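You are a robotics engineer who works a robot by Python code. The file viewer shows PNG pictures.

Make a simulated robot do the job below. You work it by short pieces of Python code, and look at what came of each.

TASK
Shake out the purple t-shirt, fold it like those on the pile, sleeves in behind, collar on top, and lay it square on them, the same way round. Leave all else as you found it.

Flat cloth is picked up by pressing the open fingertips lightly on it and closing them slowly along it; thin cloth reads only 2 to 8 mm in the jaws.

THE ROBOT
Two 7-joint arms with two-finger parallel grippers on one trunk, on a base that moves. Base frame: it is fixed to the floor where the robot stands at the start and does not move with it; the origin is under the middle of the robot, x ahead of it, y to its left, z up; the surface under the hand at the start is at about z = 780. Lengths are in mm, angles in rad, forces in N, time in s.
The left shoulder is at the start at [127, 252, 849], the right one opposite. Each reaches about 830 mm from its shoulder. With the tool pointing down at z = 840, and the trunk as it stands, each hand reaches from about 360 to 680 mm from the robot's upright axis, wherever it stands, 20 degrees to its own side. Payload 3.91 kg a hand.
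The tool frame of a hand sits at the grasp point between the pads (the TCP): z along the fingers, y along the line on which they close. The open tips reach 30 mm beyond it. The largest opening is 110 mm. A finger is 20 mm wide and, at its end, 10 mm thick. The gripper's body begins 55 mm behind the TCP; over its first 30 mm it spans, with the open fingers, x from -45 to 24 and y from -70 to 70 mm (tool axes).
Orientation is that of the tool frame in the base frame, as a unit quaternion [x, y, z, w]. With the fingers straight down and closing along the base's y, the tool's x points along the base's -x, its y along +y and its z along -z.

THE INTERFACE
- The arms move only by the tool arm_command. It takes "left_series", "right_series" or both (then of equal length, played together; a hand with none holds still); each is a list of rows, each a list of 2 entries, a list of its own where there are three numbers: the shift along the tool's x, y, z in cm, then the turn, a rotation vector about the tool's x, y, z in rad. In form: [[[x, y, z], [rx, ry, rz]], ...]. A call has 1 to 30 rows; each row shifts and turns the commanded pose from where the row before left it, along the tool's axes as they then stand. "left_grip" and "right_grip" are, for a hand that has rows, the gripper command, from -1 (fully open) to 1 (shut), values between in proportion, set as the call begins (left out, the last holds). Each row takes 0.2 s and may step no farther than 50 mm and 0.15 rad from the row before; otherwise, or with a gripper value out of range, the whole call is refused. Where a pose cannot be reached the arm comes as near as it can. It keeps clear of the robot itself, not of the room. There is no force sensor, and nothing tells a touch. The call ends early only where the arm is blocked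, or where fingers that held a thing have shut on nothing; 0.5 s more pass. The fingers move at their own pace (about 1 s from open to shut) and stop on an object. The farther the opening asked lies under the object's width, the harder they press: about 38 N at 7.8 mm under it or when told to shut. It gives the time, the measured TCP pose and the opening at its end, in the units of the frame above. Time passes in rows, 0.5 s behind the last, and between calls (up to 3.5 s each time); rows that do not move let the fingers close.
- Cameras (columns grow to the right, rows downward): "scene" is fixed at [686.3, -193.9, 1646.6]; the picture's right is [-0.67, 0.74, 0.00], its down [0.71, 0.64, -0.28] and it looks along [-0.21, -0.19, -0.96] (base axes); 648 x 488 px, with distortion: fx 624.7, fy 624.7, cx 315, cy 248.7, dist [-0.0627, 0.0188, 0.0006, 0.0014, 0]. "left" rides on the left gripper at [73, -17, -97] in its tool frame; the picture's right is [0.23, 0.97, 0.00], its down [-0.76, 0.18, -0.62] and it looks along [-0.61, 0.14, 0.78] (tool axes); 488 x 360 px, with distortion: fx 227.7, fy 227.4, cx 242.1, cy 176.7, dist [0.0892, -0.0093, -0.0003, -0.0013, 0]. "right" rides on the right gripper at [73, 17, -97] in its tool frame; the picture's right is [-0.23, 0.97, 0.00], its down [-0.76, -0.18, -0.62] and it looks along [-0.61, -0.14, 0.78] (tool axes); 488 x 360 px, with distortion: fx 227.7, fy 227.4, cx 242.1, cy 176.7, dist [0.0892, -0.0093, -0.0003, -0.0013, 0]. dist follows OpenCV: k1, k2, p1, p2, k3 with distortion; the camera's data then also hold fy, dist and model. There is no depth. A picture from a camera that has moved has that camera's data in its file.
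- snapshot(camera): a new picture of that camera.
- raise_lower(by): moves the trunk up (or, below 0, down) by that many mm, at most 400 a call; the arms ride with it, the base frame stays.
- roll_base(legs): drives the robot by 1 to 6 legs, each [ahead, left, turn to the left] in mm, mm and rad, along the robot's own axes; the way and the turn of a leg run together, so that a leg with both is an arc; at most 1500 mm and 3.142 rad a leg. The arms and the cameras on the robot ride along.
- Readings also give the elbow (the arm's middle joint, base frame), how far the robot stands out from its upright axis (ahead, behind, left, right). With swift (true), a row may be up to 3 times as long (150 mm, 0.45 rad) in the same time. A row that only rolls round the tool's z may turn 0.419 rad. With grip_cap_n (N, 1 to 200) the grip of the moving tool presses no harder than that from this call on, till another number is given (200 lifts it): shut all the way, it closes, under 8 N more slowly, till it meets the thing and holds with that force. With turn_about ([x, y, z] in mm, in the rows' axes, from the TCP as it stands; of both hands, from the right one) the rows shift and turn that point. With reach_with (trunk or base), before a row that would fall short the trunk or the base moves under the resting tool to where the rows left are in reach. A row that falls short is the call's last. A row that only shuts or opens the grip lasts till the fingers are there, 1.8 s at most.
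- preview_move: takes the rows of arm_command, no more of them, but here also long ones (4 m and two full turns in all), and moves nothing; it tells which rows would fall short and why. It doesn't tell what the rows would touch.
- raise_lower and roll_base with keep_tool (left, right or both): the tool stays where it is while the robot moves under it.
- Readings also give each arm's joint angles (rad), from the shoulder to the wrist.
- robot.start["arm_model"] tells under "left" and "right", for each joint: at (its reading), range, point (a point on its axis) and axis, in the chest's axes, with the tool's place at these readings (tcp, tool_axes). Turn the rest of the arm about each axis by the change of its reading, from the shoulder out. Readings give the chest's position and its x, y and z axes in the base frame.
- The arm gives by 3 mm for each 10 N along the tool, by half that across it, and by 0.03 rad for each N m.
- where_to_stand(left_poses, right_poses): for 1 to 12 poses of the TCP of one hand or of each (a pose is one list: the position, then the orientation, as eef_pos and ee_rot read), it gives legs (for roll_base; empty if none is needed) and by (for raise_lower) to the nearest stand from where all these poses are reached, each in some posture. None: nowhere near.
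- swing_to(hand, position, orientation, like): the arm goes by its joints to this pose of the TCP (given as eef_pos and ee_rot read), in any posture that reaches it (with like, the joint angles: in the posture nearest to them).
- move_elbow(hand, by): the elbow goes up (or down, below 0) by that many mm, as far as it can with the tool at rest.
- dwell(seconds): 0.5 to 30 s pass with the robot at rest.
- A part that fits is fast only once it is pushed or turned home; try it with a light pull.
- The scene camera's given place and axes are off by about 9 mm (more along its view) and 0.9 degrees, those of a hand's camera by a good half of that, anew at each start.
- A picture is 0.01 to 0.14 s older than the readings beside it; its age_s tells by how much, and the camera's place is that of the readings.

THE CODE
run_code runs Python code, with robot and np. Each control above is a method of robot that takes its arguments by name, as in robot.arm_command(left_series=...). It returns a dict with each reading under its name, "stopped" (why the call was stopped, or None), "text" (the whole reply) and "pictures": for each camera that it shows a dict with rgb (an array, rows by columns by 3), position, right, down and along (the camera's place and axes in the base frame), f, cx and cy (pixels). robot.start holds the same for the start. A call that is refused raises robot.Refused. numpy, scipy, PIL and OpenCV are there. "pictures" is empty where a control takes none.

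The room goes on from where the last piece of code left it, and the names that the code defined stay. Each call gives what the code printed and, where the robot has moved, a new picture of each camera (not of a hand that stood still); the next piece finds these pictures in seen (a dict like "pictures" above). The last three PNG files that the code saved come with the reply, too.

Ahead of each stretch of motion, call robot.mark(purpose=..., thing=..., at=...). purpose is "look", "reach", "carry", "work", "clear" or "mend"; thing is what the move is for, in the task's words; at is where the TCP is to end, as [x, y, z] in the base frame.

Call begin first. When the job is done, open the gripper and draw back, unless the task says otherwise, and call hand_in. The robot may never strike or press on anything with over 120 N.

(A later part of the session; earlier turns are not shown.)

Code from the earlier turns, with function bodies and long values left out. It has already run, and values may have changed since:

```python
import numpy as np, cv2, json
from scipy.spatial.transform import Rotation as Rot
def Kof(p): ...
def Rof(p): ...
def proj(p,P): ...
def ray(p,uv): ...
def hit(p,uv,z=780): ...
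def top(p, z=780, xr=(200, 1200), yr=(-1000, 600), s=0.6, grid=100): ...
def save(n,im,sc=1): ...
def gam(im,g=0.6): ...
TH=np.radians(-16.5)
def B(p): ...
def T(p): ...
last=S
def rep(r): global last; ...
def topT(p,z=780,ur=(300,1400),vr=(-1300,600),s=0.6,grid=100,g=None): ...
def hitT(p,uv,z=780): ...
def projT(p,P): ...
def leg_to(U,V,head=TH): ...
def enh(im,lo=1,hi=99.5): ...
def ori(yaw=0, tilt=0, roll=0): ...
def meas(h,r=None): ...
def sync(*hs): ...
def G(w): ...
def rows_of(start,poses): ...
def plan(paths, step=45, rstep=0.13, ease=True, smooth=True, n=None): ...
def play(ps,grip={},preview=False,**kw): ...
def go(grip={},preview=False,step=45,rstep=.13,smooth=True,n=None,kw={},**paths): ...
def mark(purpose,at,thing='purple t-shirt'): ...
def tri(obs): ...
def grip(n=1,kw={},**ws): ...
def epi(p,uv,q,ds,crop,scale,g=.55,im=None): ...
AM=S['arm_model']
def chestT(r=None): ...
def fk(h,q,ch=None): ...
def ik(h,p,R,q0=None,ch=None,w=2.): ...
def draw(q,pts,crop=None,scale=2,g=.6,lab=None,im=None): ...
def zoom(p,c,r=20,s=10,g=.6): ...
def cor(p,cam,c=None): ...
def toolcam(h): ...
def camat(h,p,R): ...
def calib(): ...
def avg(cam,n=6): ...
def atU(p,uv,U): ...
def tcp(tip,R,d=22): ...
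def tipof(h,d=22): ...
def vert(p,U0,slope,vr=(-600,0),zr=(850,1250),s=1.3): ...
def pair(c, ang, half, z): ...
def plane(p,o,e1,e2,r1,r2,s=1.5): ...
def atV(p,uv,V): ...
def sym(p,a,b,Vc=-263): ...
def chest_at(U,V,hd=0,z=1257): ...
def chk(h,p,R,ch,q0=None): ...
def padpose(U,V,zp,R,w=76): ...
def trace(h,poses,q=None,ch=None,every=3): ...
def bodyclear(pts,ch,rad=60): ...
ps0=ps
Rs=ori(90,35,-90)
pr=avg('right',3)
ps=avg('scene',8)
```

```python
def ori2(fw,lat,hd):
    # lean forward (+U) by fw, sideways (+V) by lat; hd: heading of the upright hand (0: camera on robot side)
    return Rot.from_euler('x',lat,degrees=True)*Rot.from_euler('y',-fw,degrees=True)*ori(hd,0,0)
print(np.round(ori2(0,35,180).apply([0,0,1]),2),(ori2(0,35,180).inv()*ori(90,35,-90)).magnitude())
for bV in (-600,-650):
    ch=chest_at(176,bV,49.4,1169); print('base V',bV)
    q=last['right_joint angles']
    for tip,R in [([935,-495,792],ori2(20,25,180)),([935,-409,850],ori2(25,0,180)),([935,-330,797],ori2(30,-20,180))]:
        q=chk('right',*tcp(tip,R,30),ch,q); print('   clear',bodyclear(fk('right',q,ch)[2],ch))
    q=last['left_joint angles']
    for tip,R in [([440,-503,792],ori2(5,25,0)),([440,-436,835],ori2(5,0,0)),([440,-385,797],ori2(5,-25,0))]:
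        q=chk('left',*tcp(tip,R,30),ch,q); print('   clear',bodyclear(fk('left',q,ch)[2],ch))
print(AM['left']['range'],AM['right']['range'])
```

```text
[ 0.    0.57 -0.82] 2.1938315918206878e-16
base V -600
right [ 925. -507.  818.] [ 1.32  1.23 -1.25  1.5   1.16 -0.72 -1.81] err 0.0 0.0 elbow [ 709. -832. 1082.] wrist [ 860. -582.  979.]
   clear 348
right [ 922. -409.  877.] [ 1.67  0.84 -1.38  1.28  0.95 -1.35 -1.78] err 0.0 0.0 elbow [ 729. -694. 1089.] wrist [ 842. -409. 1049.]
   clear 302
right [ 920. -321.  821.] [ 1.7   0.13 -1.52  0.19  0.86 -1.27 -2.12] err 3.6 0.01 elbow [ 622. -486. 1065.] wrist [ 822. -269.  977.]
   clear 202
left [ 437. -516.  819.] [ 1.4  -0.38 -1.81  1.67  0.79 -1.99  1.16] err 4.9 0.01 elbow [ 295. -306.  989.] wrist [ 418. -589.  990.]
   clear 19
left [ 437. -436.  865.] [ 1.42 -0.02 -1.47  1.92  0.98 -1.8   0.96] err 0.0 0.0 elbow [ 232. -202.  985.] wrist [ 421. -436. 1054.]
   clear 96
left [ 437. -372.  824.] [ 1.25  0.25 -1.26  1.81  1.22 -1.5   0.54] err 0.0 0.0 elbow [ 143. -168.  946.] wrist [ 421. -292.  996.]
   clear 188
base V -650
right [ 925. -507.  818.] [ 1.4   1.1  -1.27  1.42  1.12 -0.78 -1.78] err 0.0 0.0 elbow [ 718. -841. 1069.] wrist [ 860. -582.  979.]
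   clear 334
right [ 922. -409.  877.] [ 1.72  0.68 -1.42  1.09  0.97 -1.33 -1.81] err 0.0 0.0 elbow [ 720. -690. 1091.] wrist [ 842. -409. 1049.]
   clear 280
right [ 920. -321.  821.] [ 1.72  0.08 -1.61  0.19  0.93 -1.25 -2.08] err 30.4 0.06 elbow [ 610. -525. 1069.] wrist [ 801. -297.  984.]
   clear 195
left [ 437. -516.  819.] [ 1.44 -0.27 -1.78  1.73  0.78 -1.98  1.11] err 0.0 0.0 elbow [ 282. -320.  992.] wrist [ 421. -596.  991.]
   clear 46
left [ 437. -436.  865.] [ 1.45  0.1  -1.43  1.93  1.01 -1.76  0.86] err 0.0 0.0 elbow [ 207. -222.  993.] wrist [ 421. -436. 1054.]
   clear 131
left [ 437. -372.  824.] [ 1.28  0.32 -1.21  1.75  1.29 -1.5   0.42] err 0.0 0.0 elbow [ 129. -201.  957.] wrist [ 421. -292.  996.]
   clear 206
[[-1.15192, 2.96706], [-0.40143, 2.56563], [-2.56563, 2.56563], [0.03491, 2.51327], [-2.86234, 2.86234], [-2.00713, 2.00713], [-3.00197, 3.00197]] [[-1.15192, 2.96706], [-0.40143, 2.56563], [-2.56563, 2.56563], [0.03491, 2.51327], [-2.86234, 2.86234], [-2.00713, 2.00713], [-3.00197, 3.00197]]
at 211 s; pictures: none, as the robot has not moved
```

```python
ch=chest_at(185,-620,52,1169)
q=last['right_joint angles']
for tip,R in [([935,-495,792],ori2(25,25,180)),([935,-409,850],ori2(30,8,180)),([935,-330,797],ori2(35,-10,180))]:
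    q=chk('right',*tcp(tip,R,30),ch,q)
q=last['left_joint angles']
for tip,R in [([440,-503,792],ori2(8,12,0)),([440,-436,835],ori2(8,0,0)),([440,-385,797],ori2(8,-25,0))]:
    q=chk('left',*tcp(tip,R,30),ch,q); print('   clear',bodyclear(fk('left',q,ch)[2],ch))
Rw=ori2(20,25,180)
w=[tcp([856,-322,822],Rs,30),tcp([875,-322,860],ori2(10,30,180),30),tcp([905,-290,890],Rw,30)]
mark('clear',w[-1][0],'left sleeve of the purple t-shirt')
grip(right=16)
go(right=w,step=35)
ps=avg('scene',4); pr=avg('right',3)
save('b.png',topT(ps,783,(340,1080),(-600,-80),1.3,50,g=.6)); save('a.png',gam(pr['rgb']),2)
```

```text
right [ 922. -506.  817.] [ 1.21  1.26 -1.16  1.61  0.9  -0.74 -1.56] err 0.0 0.0 elbow [ 722. -843. 1080.] wrist [ 842. -579.  973.]
right [ 920. -413.  876.] [ 1.52  0.95 -1.23  1.46  0.8  -1.29 -1.62] err 0.0 0.0 elbow [ 740. -731. 1071.] wrist [ 825. -436. 1039.]
right [ 918. -326.  821.] [ 1.61  0.45 -1.39  0.82  0.67 -1.36 -1.78] err 0.0 0.0 elbow [ 692. -574. 1050.] wrist [ 809. -299.  975.]
left [ 436. -509.  821.] [ 1.39 -0.22 -1.72  1.83  0.79 -1.84  1.09] err 0.0 0.0 elbow [ 262. -278.  978.] wrist [ 409. -548. 1005.]
   clear 35
left [ 436. -436.  865.] [ 1.44  0.03 -1.49  1.97  0.96 -1.74  0.92] err 0.0 0.0 elbow [ 213. -207.  989.] wrist [ 409. -436. 1053.]
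   clear 96
left [ 436. -372.  824.] [ 1.27  0.28 -1.27  1.82  1.23 -1.45  0.5 ] err 0.0 0.0 elbow [ 125. -181.  952.] wrist [ 409. -293.  994.]
   clear 191
t 211.6 stopped: None
left T [ 394.1 -129.9  921.7] w 29.4 q [1.841, 0.305, -1.634, 2.258, 1.152, -1.457, -0.12] elbowT [ 175.  129. 1107.]
right T [ 856.4 -321.9  826.2] w 15.5 q [1.229, 1.442, -1.258, 1.613, 1.948, -0.637, -2.417] elbowT [ 694. -655. 1118.]
base [62.3, -408.1, 0.574] T [ 176. -374.    0.] out [510.0, 280.0, 390.0, 650.0] chest [98.1, -383.1, 1168.6] [0.7611, 0.4994, -0.4139] travel [-422.0, 92.0]
right meas-cmd [ 0.4  0.3 -0.4] ang 0.005
t 213.3 stopped: None
left T [ 394.1 -130.   921.7] w 29.4 q [1.841, 0.304, -1.634, 2.258, 1.152, -1.457, -0.12] elbowT [ 175.  129. 1107.]
right T [ 894.7 -302.   915.7] w 15.5 q [1.368, 1.445, -1.129, 1.801, 1.218, -0.897, -1.742] elbowT [ 697. -652. 1130.]
base [62.3, -408.1, 0.574] T [ 176. -374.    0.] out [550.0, 280.0, 390.0, 640.0] chest [98.0, -383.2, 1168.6] [0.7611, 0.4994, -0.4138] travel [-422.0, 92.0]
right meas-cmd [-0.  -0.1  0.2] ang 0.005
at 213 s; pictures: scene, right, b.png, a.png
```

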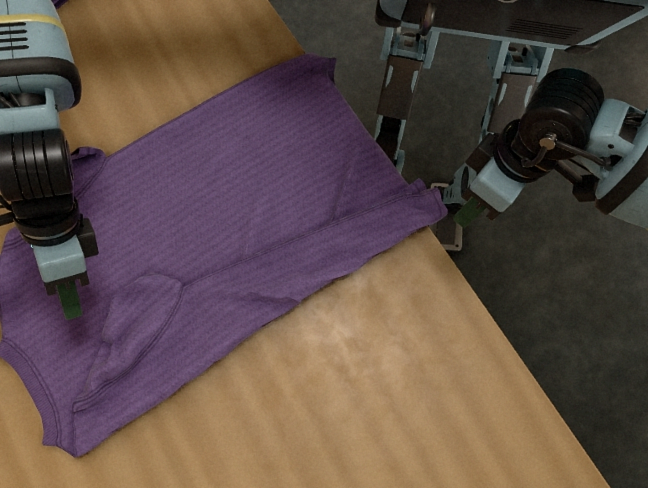

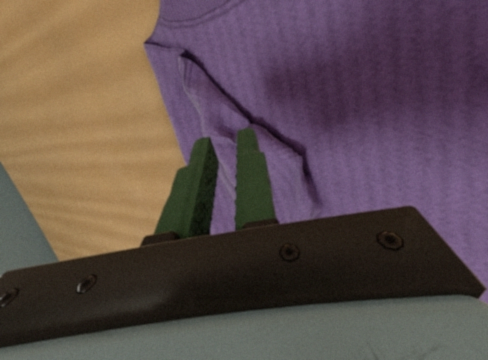

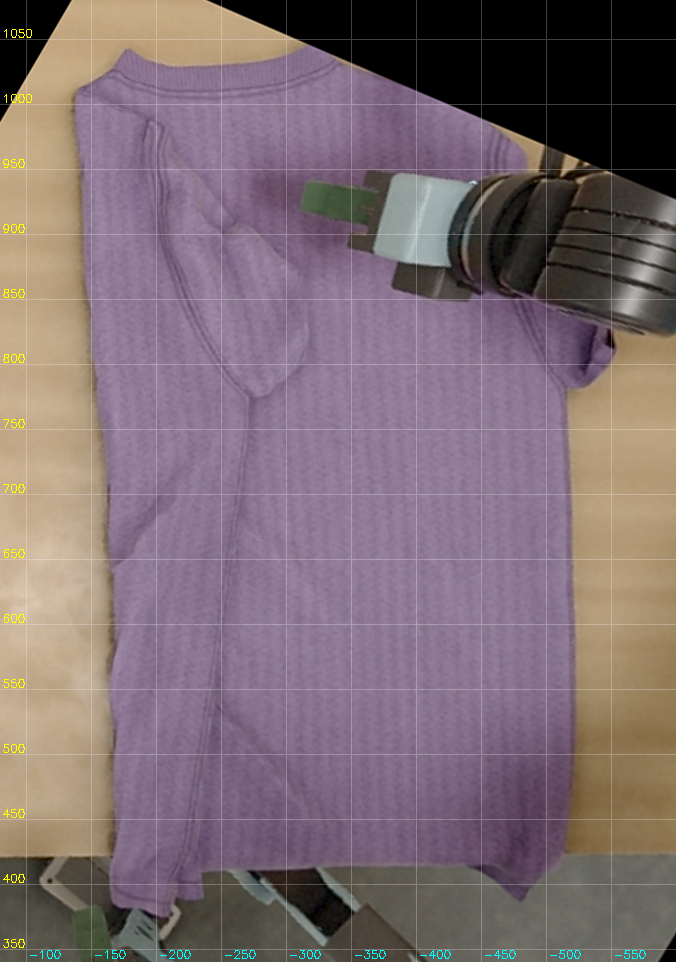

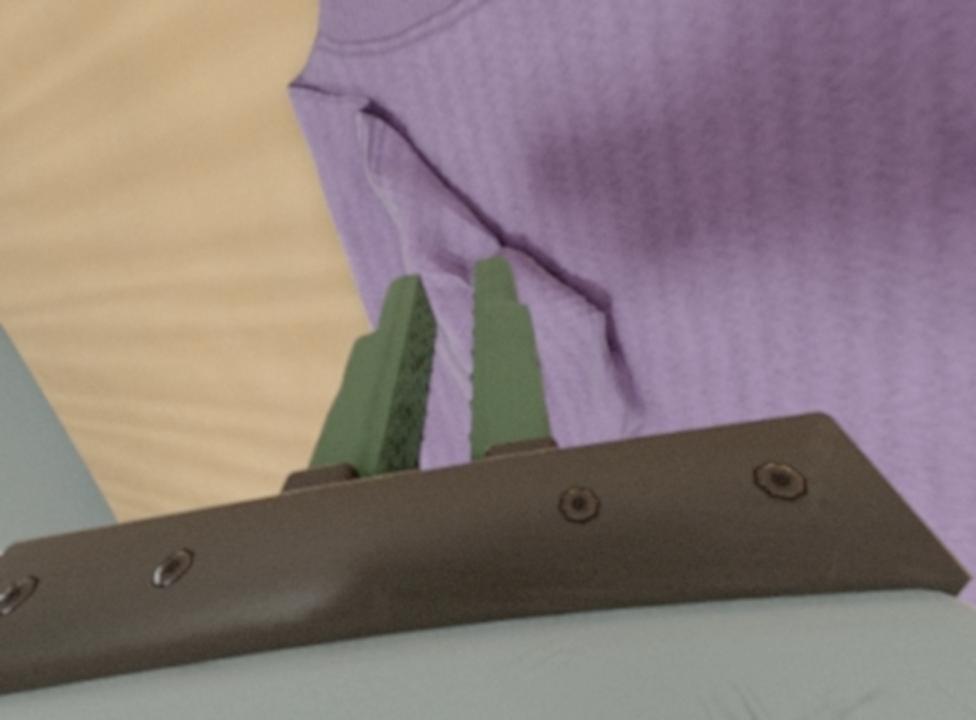

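```python
RF0=ori2(25,25,180); RN0=ori2(8,12,0)
mark('reach',tcp([935,-497,792],RF0,30)[0],'right side of the purple t-shirt')
r=robot.roll_base(legs=[leg_to(185,-620,TH+np.radians(52))]); rep(r); sync()
ps=avg('scene',4); pr=avg('right',4); pl=avg('left',3)
save('b.png',topT(ps,783,(340,1080),(-700,-80),1.3,50,g=.6)); save('a.png',np.hstack([gam(pl['rgb']),gam(pr['rgb'])]),1.6)
save('c.png',topT(pr,783,(740,1080),(-650,-330),2.5,50,g=.6))
```

```text
t 215.2 stopped: None
left T [ 390.2 -370.8  922.4] w 29.4 q [1.841, 0.304, -1.634, 2.258, 1.15, -1.459, -0.12] elbowT [ 160. -121. 1108.]
right T [ 899.  -518.3  916.1] w 15.5 q [1.367, 1.447, -1.129, 1.801, 1.22, -0.895, -1.744] elbowT [ 718. -875. 1130.]
base [3.4, -646.4, 0.63] T [ 187. -619.    0.] out [550.0, 280.0, 390.0, 640.0] chest [33.2, -625.2, 1168.7] [0.7361, 0.5369, -0.4121] travel [-422.0, 92.0]
at 215 s; pictures: scene, right, left, b.png, a.png, c.png
```

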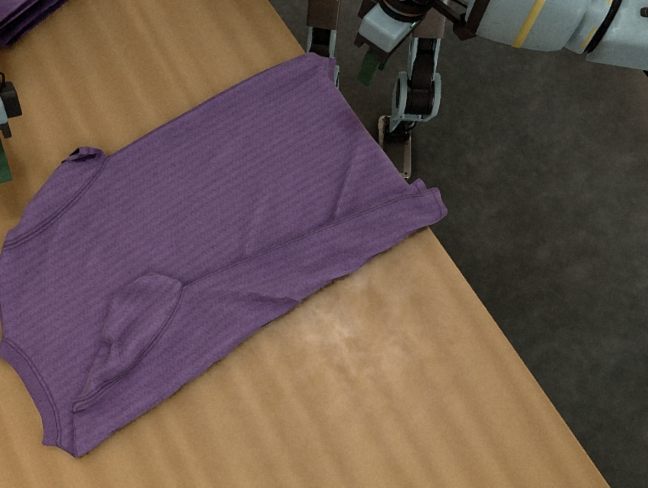

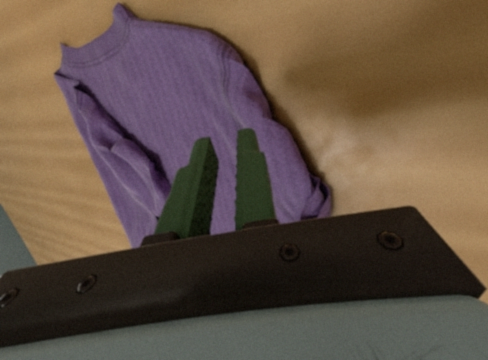

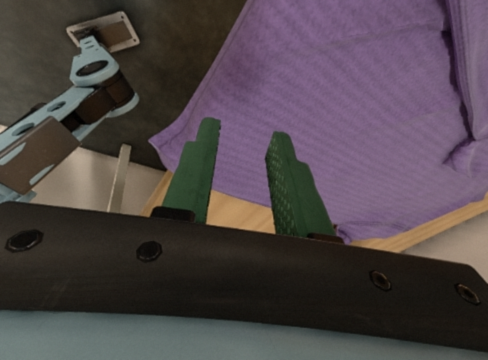

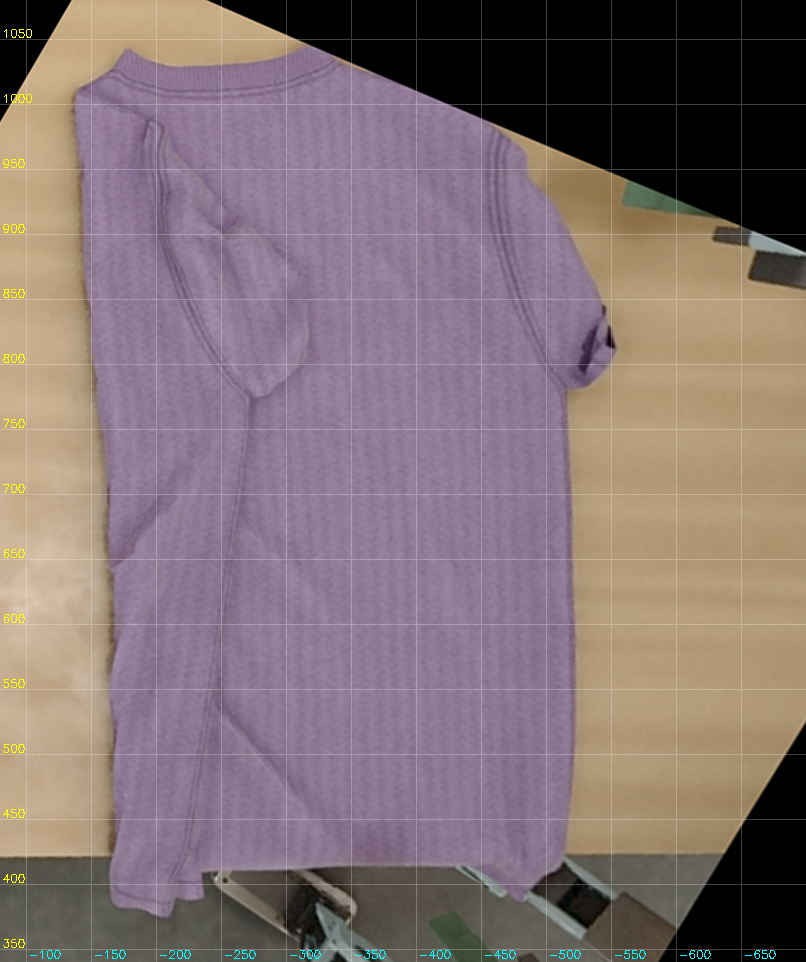

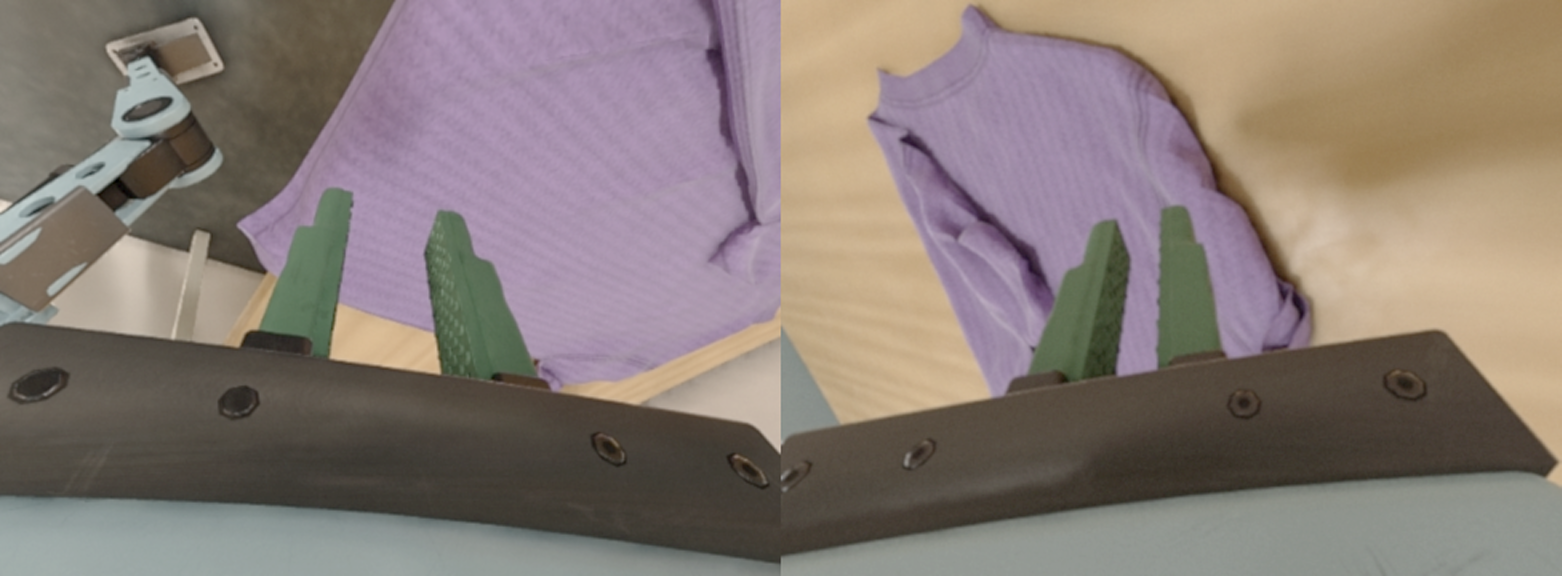

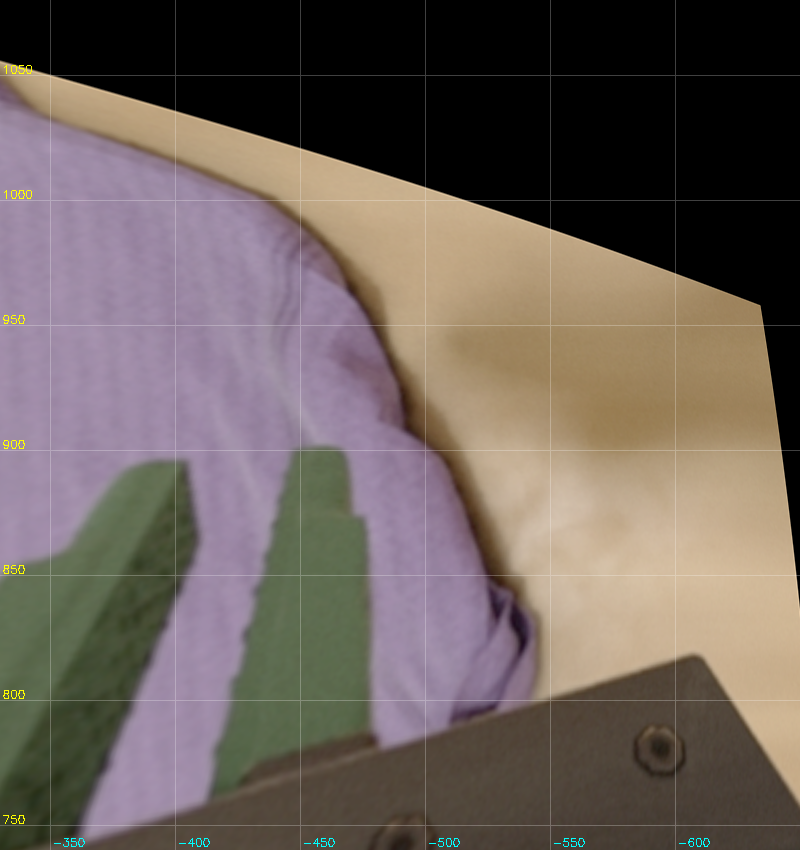

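```python
print(tri([(ps,(334,58)),(pl,(149,140))]))
RF0=ori2(25,25,180); RN0=ori2(14,0,0)
wl=[tcp([425,-470,875],ori(0,15,25),30),tcp([438,-510,812],RN0,30)]
wr=[tcp([925,-505,860],ori2(23,25,180),30),tcp([936,-488,824],RF0,30)]
pp=plan({'left':wl,'right':wr}); trace('left',pp['left'])
rr=play(pp,preview=True)
if 'every row' in rr['text']:
    play(pp,grip={'left':34,'right':42})
    ps=avg('scene',4); pr=avg('right',4); pl=avg('left',4)
    save('a.png',np.hstack([gam(pl['rgb']),gam(pr['rgb'])]),1.6)
    save('b.png',np.hstack([topT(pl,783,(370,520),(-590,-430),4,10,g=.6),topT(pr,790,(870,1020),(-560,-400),4,10,g=.6)]))
```

```text
(array([ 380.52548041, -492.87840699,  760.82655094]), [array([0.1, 0.6]), array([-0.5,  0.7])])
l 0 [ 393. -380.  922.] [ 1.83  0.27 -1.63  2.25  1.15 -1.48 -0.04] 0.0 0.0
l 3 [ 406. -431.  916.] [ 1.75  0.11 -1.6   2.21  1.09 -1.57  0.4 ] 0.0 0.0
l 6 [ 418. -473.  903.] [ 1.64 -0.02 -1.6   2.14  1.01 -1.64  0.78] 0.0 0.0
l 9 [ 429. -505.  852.] [ 1.49 -0.1  -1.67  2.02  0.86 -1.65  1.1 ] 0.0 0.0
l 10 [ 431. -510.  841.] [ 1.46 -0.1  -1.69  1.99  0.83 -1.64  1.14] 0.0 0.0
every row is in reach
t 218.0 stopped: None
left T [ 430.7 -507.3  840.7] w 33.5 q [1.461, -0.105, -1.693, 1.995, 0.831, -1.635, 1.145] elbowT [ 242. -236.  990.]
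right T [ 923.1 -497.2  848. ] w 41.5 q [1.281, 1.302, -1.171, 1.662, 0.944, -0.806, -1.56] elbowT [ 727. -841. 1094.]
base [2.6, -646.7, 0.633] T [ 186. -619.    0.] out [590.0, 280.0, 310.0, 630.0] chest [34.0, -622.1, 1168.7] [0.7359, 0.5359, -0.4137] travel [-422.0, 92.0]
left meas-cmd [-0.   2.7 -0.4] ang 0.003
right meas-cmd [-0.2  2.3 -0.6] ang 0.006
at 218 s; pictures: scene, right, left, a.png, b.png
```

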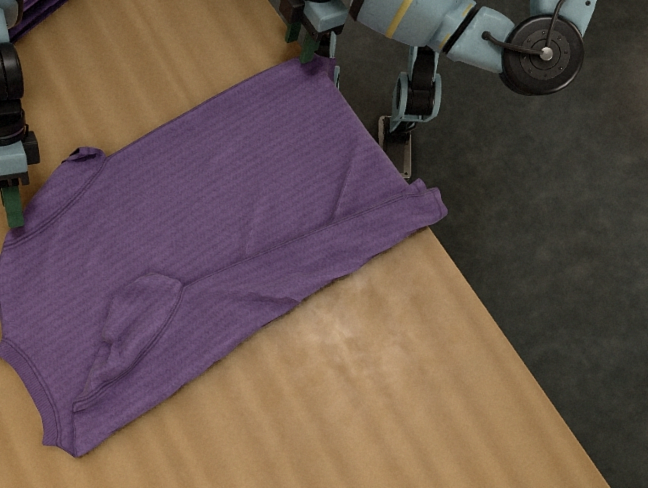

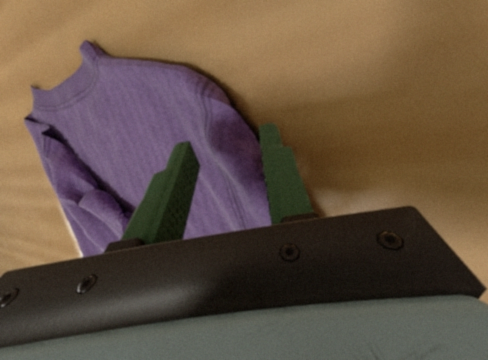

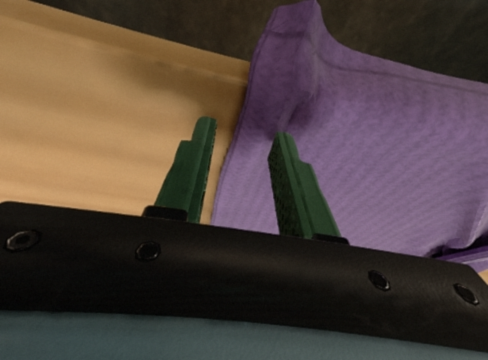

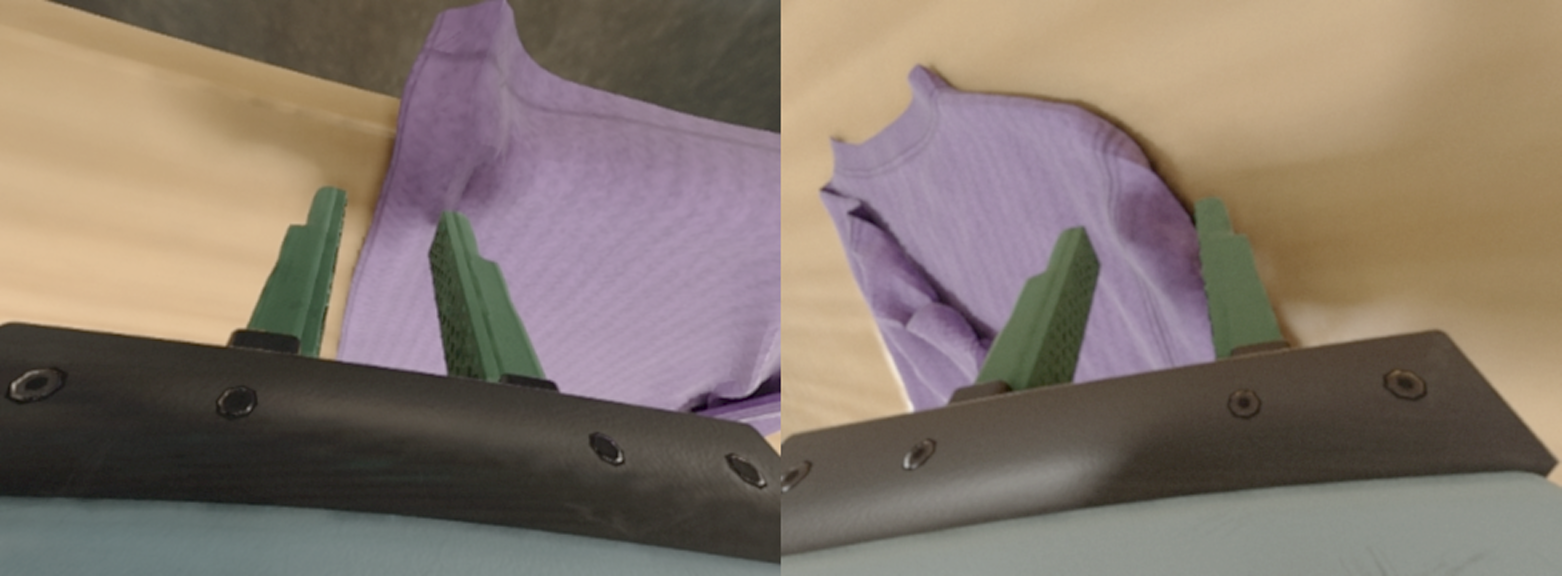

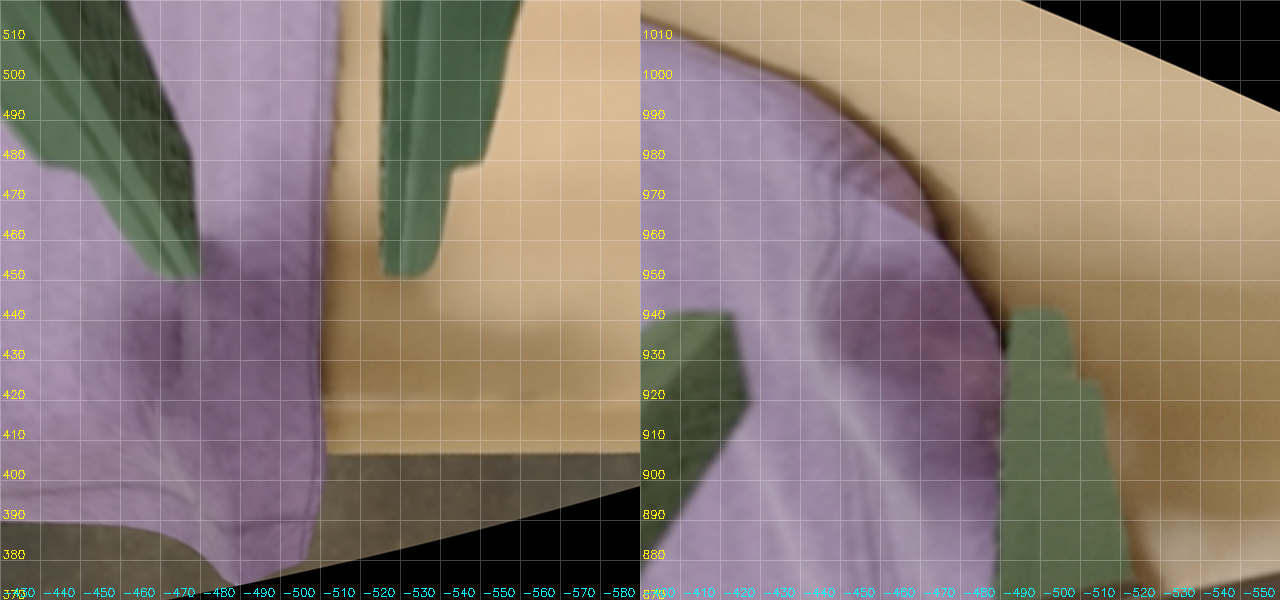

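```python
sync()
def lowest(R,w):
    return min(R.apply([sx*10,sy*yy,0])[2] for sx in (-1,1) for sy in (-1,1) for yy in (w/2,w/2+10))
print(lowest(RF0,42),lowest(RF0,5),lowest(RN0,34))
go(left=[tcp([438,-503,795],RN0,30),tcp([438,-502,784],RN0,30)],right=[tcp([936,-481,808],RF0,30),tcp([936,-478,781.5-lowest(RF0,42)],RF0,30)],step=14)
pr=avg('right',3); pl=avg('left',3)
save('a.png',np.hstack([gam(pl['rgb'][40:240,130:370]),gam(pr['rgb'][40:240,130:370])]),3)
```

```text
-16.931388329556572 -9.112950487353633 -2.4192189559966777
t 219.2 stopped: None
left T [ 431.1 -502.8  815.7] w 33.5 q [1.431, -0.08, -1.733, 1.962, 0.782, -1.581, 1.121] elbowT [ 232. -235.  980.]
right T [ 923.4 -489.6  823.6] w 41.5 q [1.255, 1.251, -1.18, 1.604, 0.918, -0.768, -1.552] elbowT [ 728. -829. 1081.]
base [2.6, -646.7, 0.633] T [ 186. -619.    0.] out [600.0, 280.0, 310.0, 620.0] chest [33.7, -622.3, 1168.8] [0.7361, 0.536, -0.4134] travel [-422.0, 92.0]
left meas-cmd [ 0.4 -0.8  2.6] ang 0.006
right meas-cmd [ 0.1 -0.1  0.5] ang 0.005
at 219 s; pictures: scene, right, left, a.png
```

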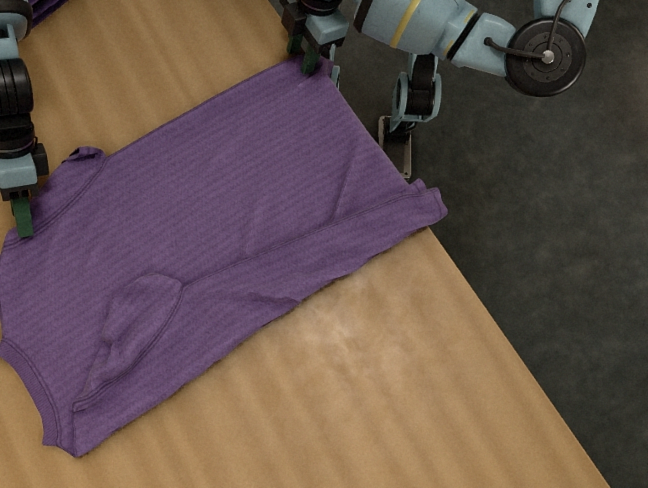

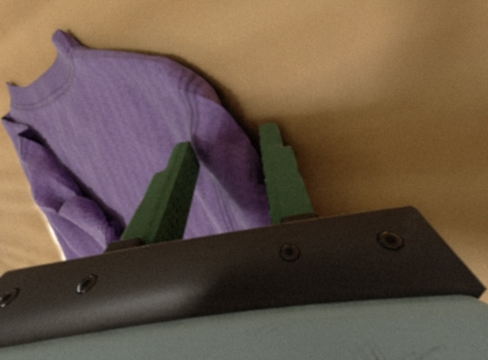

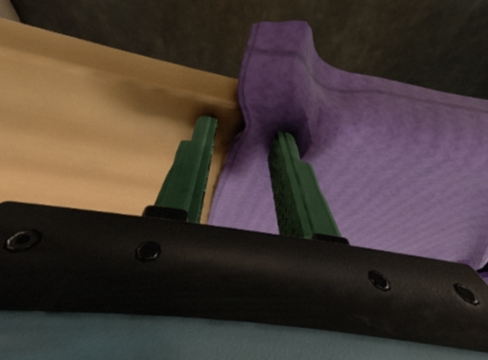

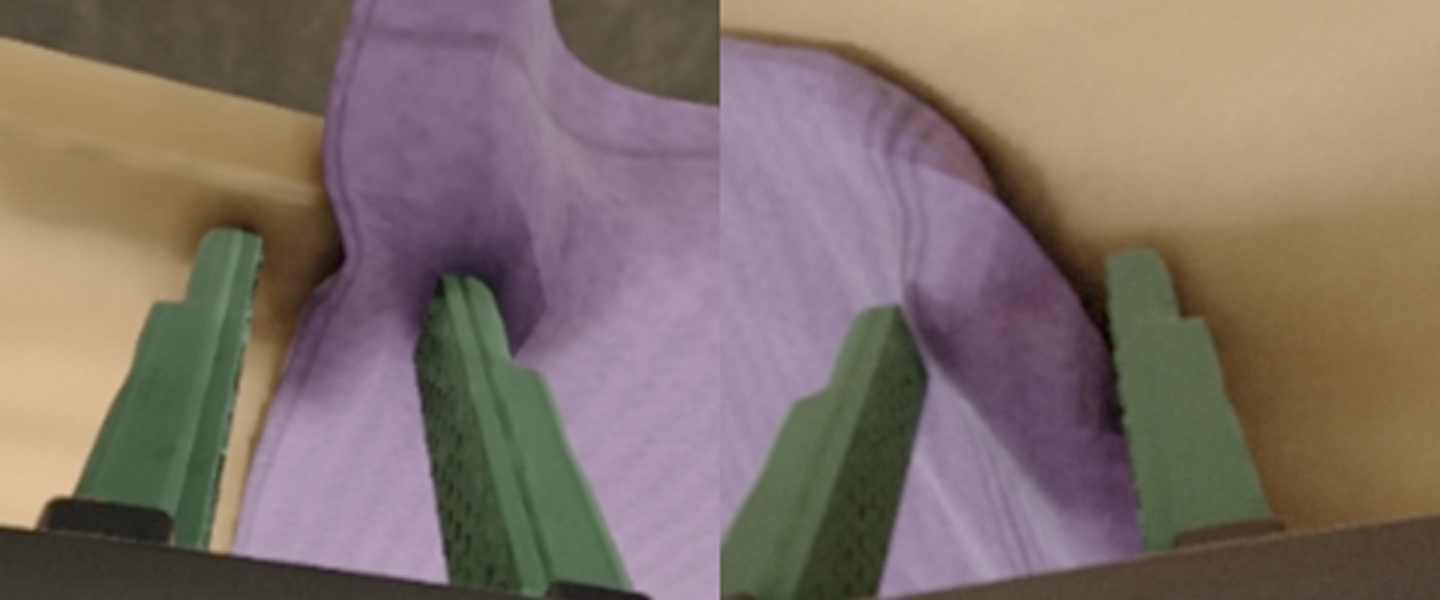

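```python
go(left=[tcp([438,-494,785],RN0,30)],right=[tcp([936,-467,790.5],RF0,30)],grip={'left':0,'right':0},n=5)
pr=avg('right',3); pl=avg('left',3); ps=avg('scene',4)
save('a.png',np.hstack([gam(pl['rgb'][40:240,130:370]),gam(pr['rgb'][40:240,130:370])]),3)
save('b.png',topT(ps,783,(340,1080),(-700,-80),1.3,50,g=.6))
```

```text
t 221.4 stopped: None
left T [ 430.6 -495.2  816.1] w 2.8 q [1.438, -0.061, -1.723, 1.965, 0.799, -1.576, 1.103] elbowT [ 229. -230.  981.]
right T [ 922.9 -479.   815.7] w 3.1 q [1.251, 1.216, -1.18, 1.576, 0.892, -0.763, -1.538] elbowT [ 729. -821. 1073.]
base [2.7, -646.7, 0.633] T [ 186. -619.    0.] out [590.0, 280.0, 310.0, 620.0] chest [33.6, -622.2, 1168.8] [0.7361, 0.536, -0.4134] travel [-422.0, 92.0]
left meas-cmd [-0.2 -1.2  2. ] ang 0.005
right meas-cmd [-0.4 -0.5  0.6] ang 0.005
at 221 s; pictures: scene, right, left, a.png, b.png
```

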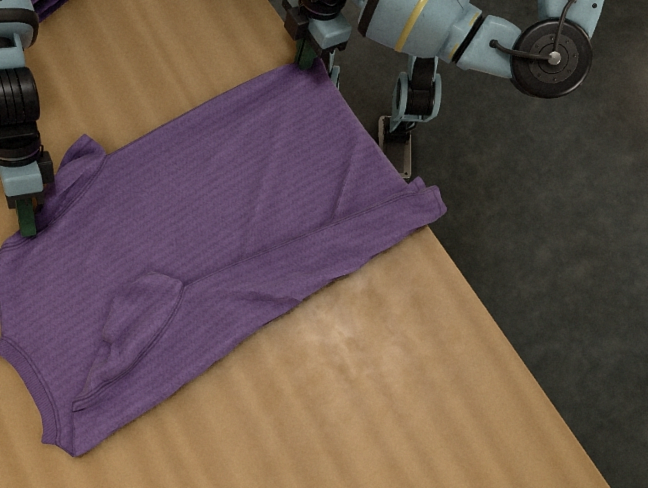

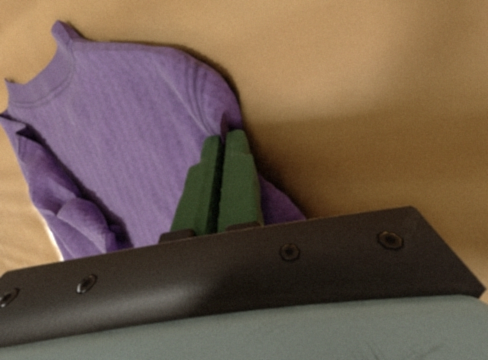

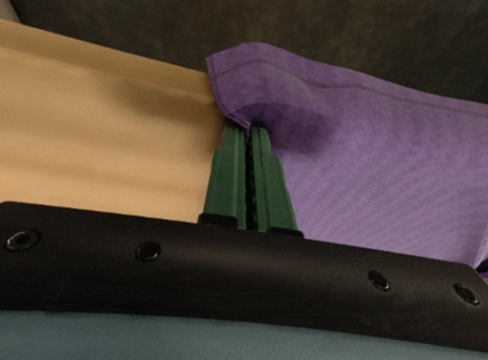

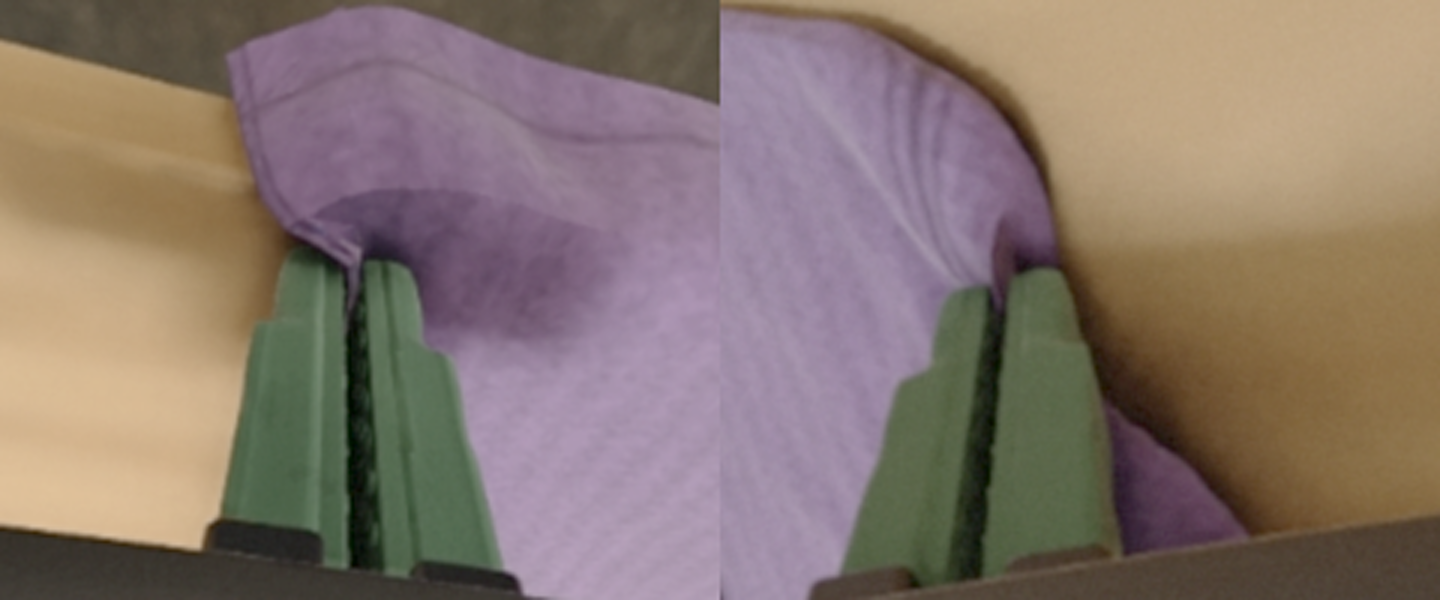

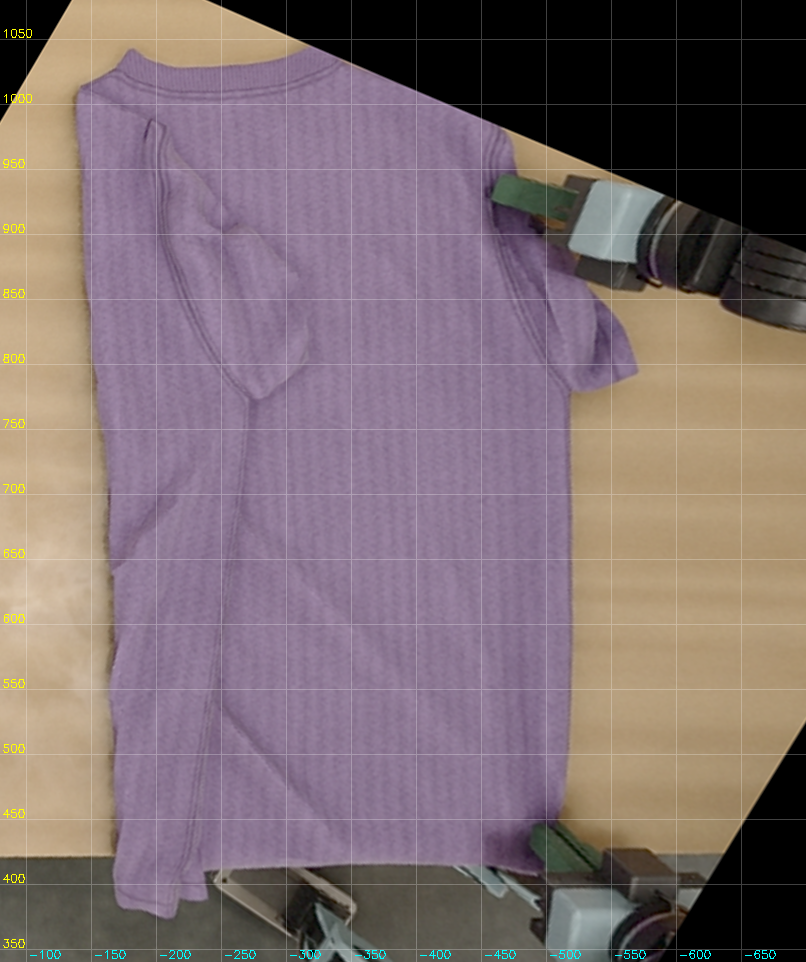

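```python
def arcF(a):
    s=a/180; V=-467+(108)*(1-np.cos(np.radians(a)))/2; z=790.5+4*s+46*np.sin(np.radians(a))
    return tcp([936+3*min(1,2*s),V,z],ori2(25+8*s,25-45*s,180),30)
def arcN(a):
    s=a/180; V=-494+(102)*(1-np.cos(np.radians(a)))/2; z=786+8*s+46*np.sin(np.radians(a))
    return tcp([438-2*min(1,2*s),V,z],ori2(14-4*s,-32*s,0),30)
rr=go(left=[arcN(a) for a in range(20,181,20)],right=[arcF(a) for a in range(20,181,20)],preview=True)
mark('work',arcF(180)[0],'right side of the purple t-shirt')
go(left=[arcN(a) for a in range(20,121,20)],right=[arcF(a) for a in range(20,121,20)],step=20)
pr=avg('right',3); pl=avg('left',3); ps=avg('scene',4)
save('a.png',np.hstack([gam(pl['rgb']),gam(pr['rgb'])]),1.6)
save('b.png',topT(ps,783,(340,1080),(-700,-80),1.3,50,g=.6))
```

```text
every row is in reach
t 223.9 stopped: None
left T [ 430.8 -408.2  858.3] w 2.5 q [1.44, 0.26, -1.436, 1.977, 1.206, -1.363, 0.752] elbowT [ 147. -161.  990.]
right T [ 923.7 -383.7  858.5] w 3.1 q [1.58, 0.763, -1.281, 1.225, 0.756, -1.44, -1.747] elbowT [ 734. -661. 1063.]
base [2.6, -646.7, 0.633] T [ 186. -619.    0.] out [680.0, 280.0, 370.0, 530.0] chest [34.0, -622.1, 1168.9] [0.736, 0.536, -0.4134] travel [-422.0, 92.0]
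left meas-cmd [ 0.7 -1.4 -0.3] ang 0.005
right meas-cmd [-0.1 -0.  -0.3] ang 0.005
at 224 s; pictures: scene, right, left, a.png, b.png
```

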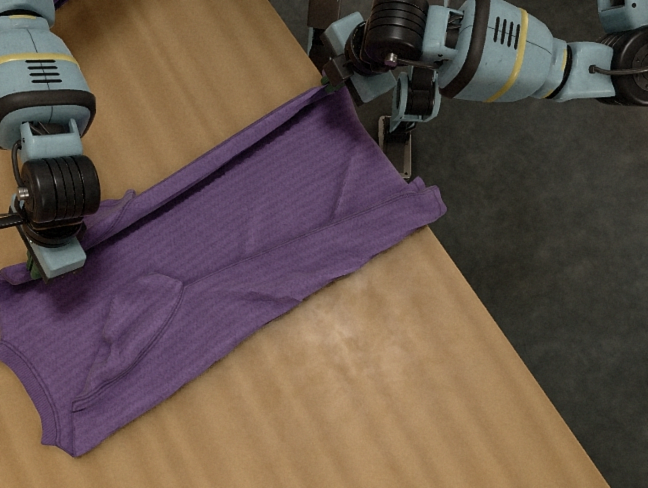

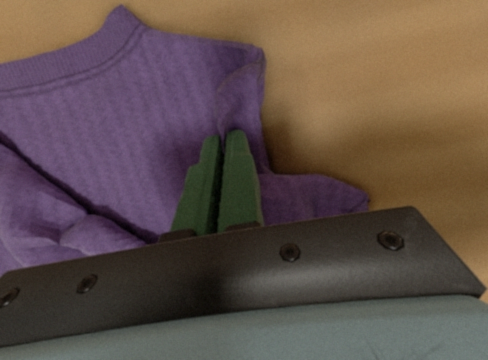

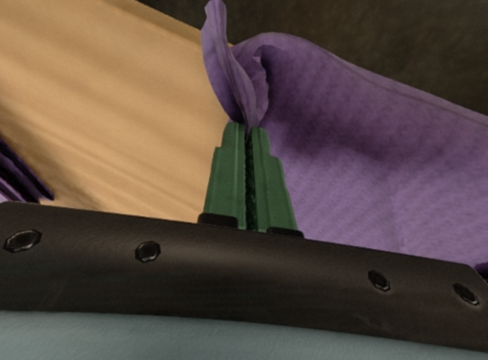

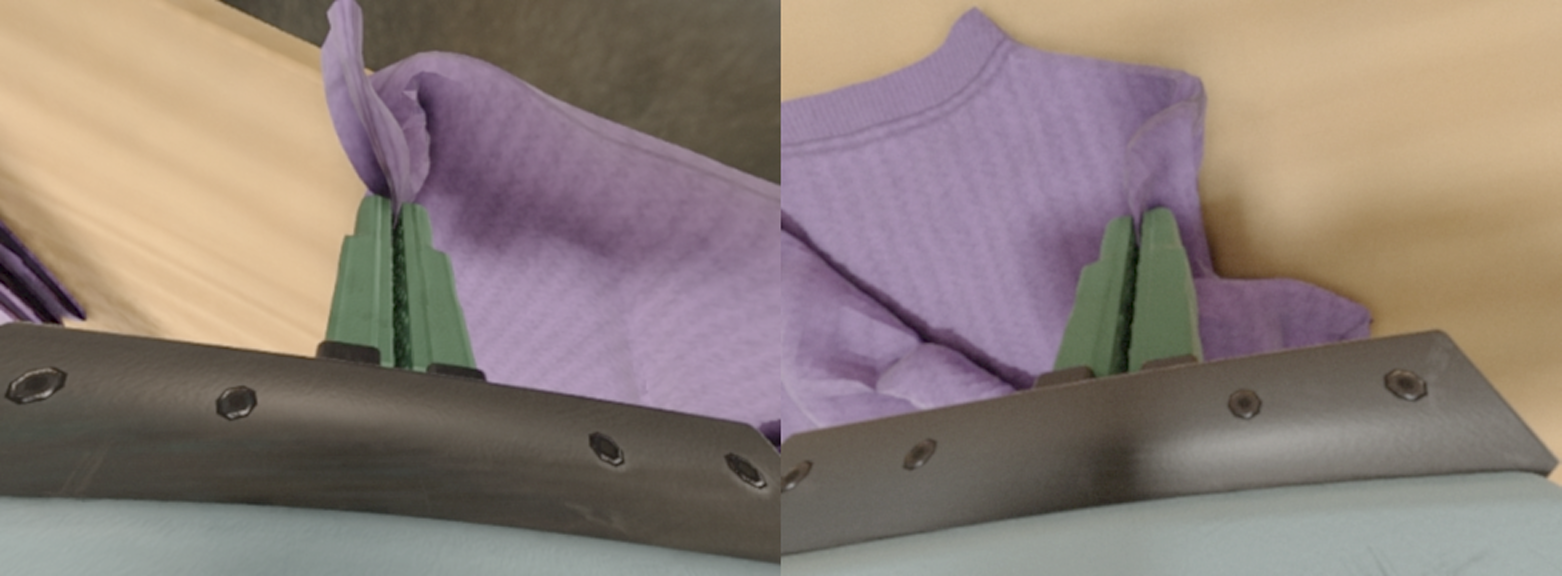

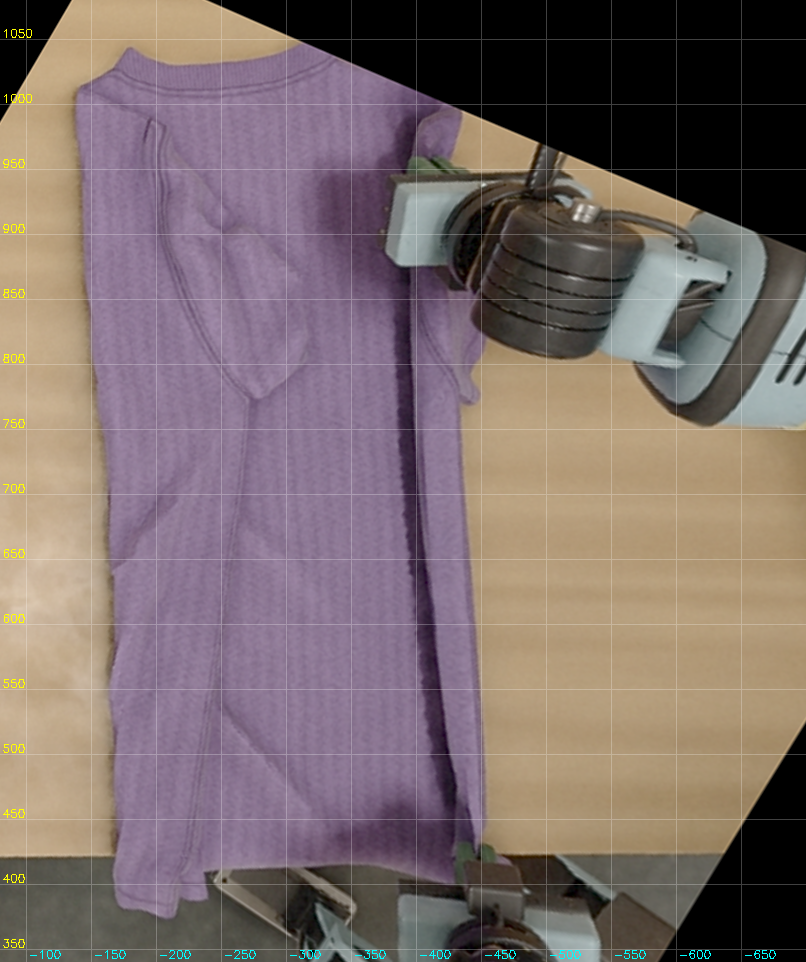

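```python
a0=topT(pr,785,(820,1080),(-560,-260),2.5,50,g=.6)
go(left=[arcN(a) for a in (140,160,174)],right=[arcF(a) for a in (140,160,174)],step=16)
pr=avg('right',3); pl=avg('left',3); ps=avg('scene',4)
save('c.png',np.hstack([a0,topT(pr,785,(820,1080),(-560,-260),2.5,50,g=.6)]))
save('a.png',np.hstack([gam(pl['rgb']),gam(pr['rgb'])]),1.6)
save('b.png',topT(ps,783,(340,1080),(-700,-80),1.3,50,g=.6))
```

```text
t 225.7 stopped: None
left T [ 431.2 -377.8  823.6] w 2.5 q [1.354, 0.339, -1.386, 1.827, 1.367, -1.26, 0.492] elbowT [ 114. -160.  971.]
right T [ 922.5 -351.5  823.7] w 3.1 q [1.616, 0.482, -1.384, 0.815, 0.677, -1.468, -1.885] elbowT [ 698. -574. 1051.]
base [2.6, -646.7, 0.633] T [ 186. -619.    0.] out [710.0, 280.0, 400.0, 450.0] chest [33.8, -622.3, 1168.9] [0.7361, 0.5361, -0.4133] travel [-422.0, 92.0]
left meas-cmd [ 0.4 -0.7 -0.3] ang 0.004
right meas-cmd [-0.3 -0.2  0.6] ang 0.004
at 226 s; pictures: scene, right, left, c.png, a.png, b.png
```

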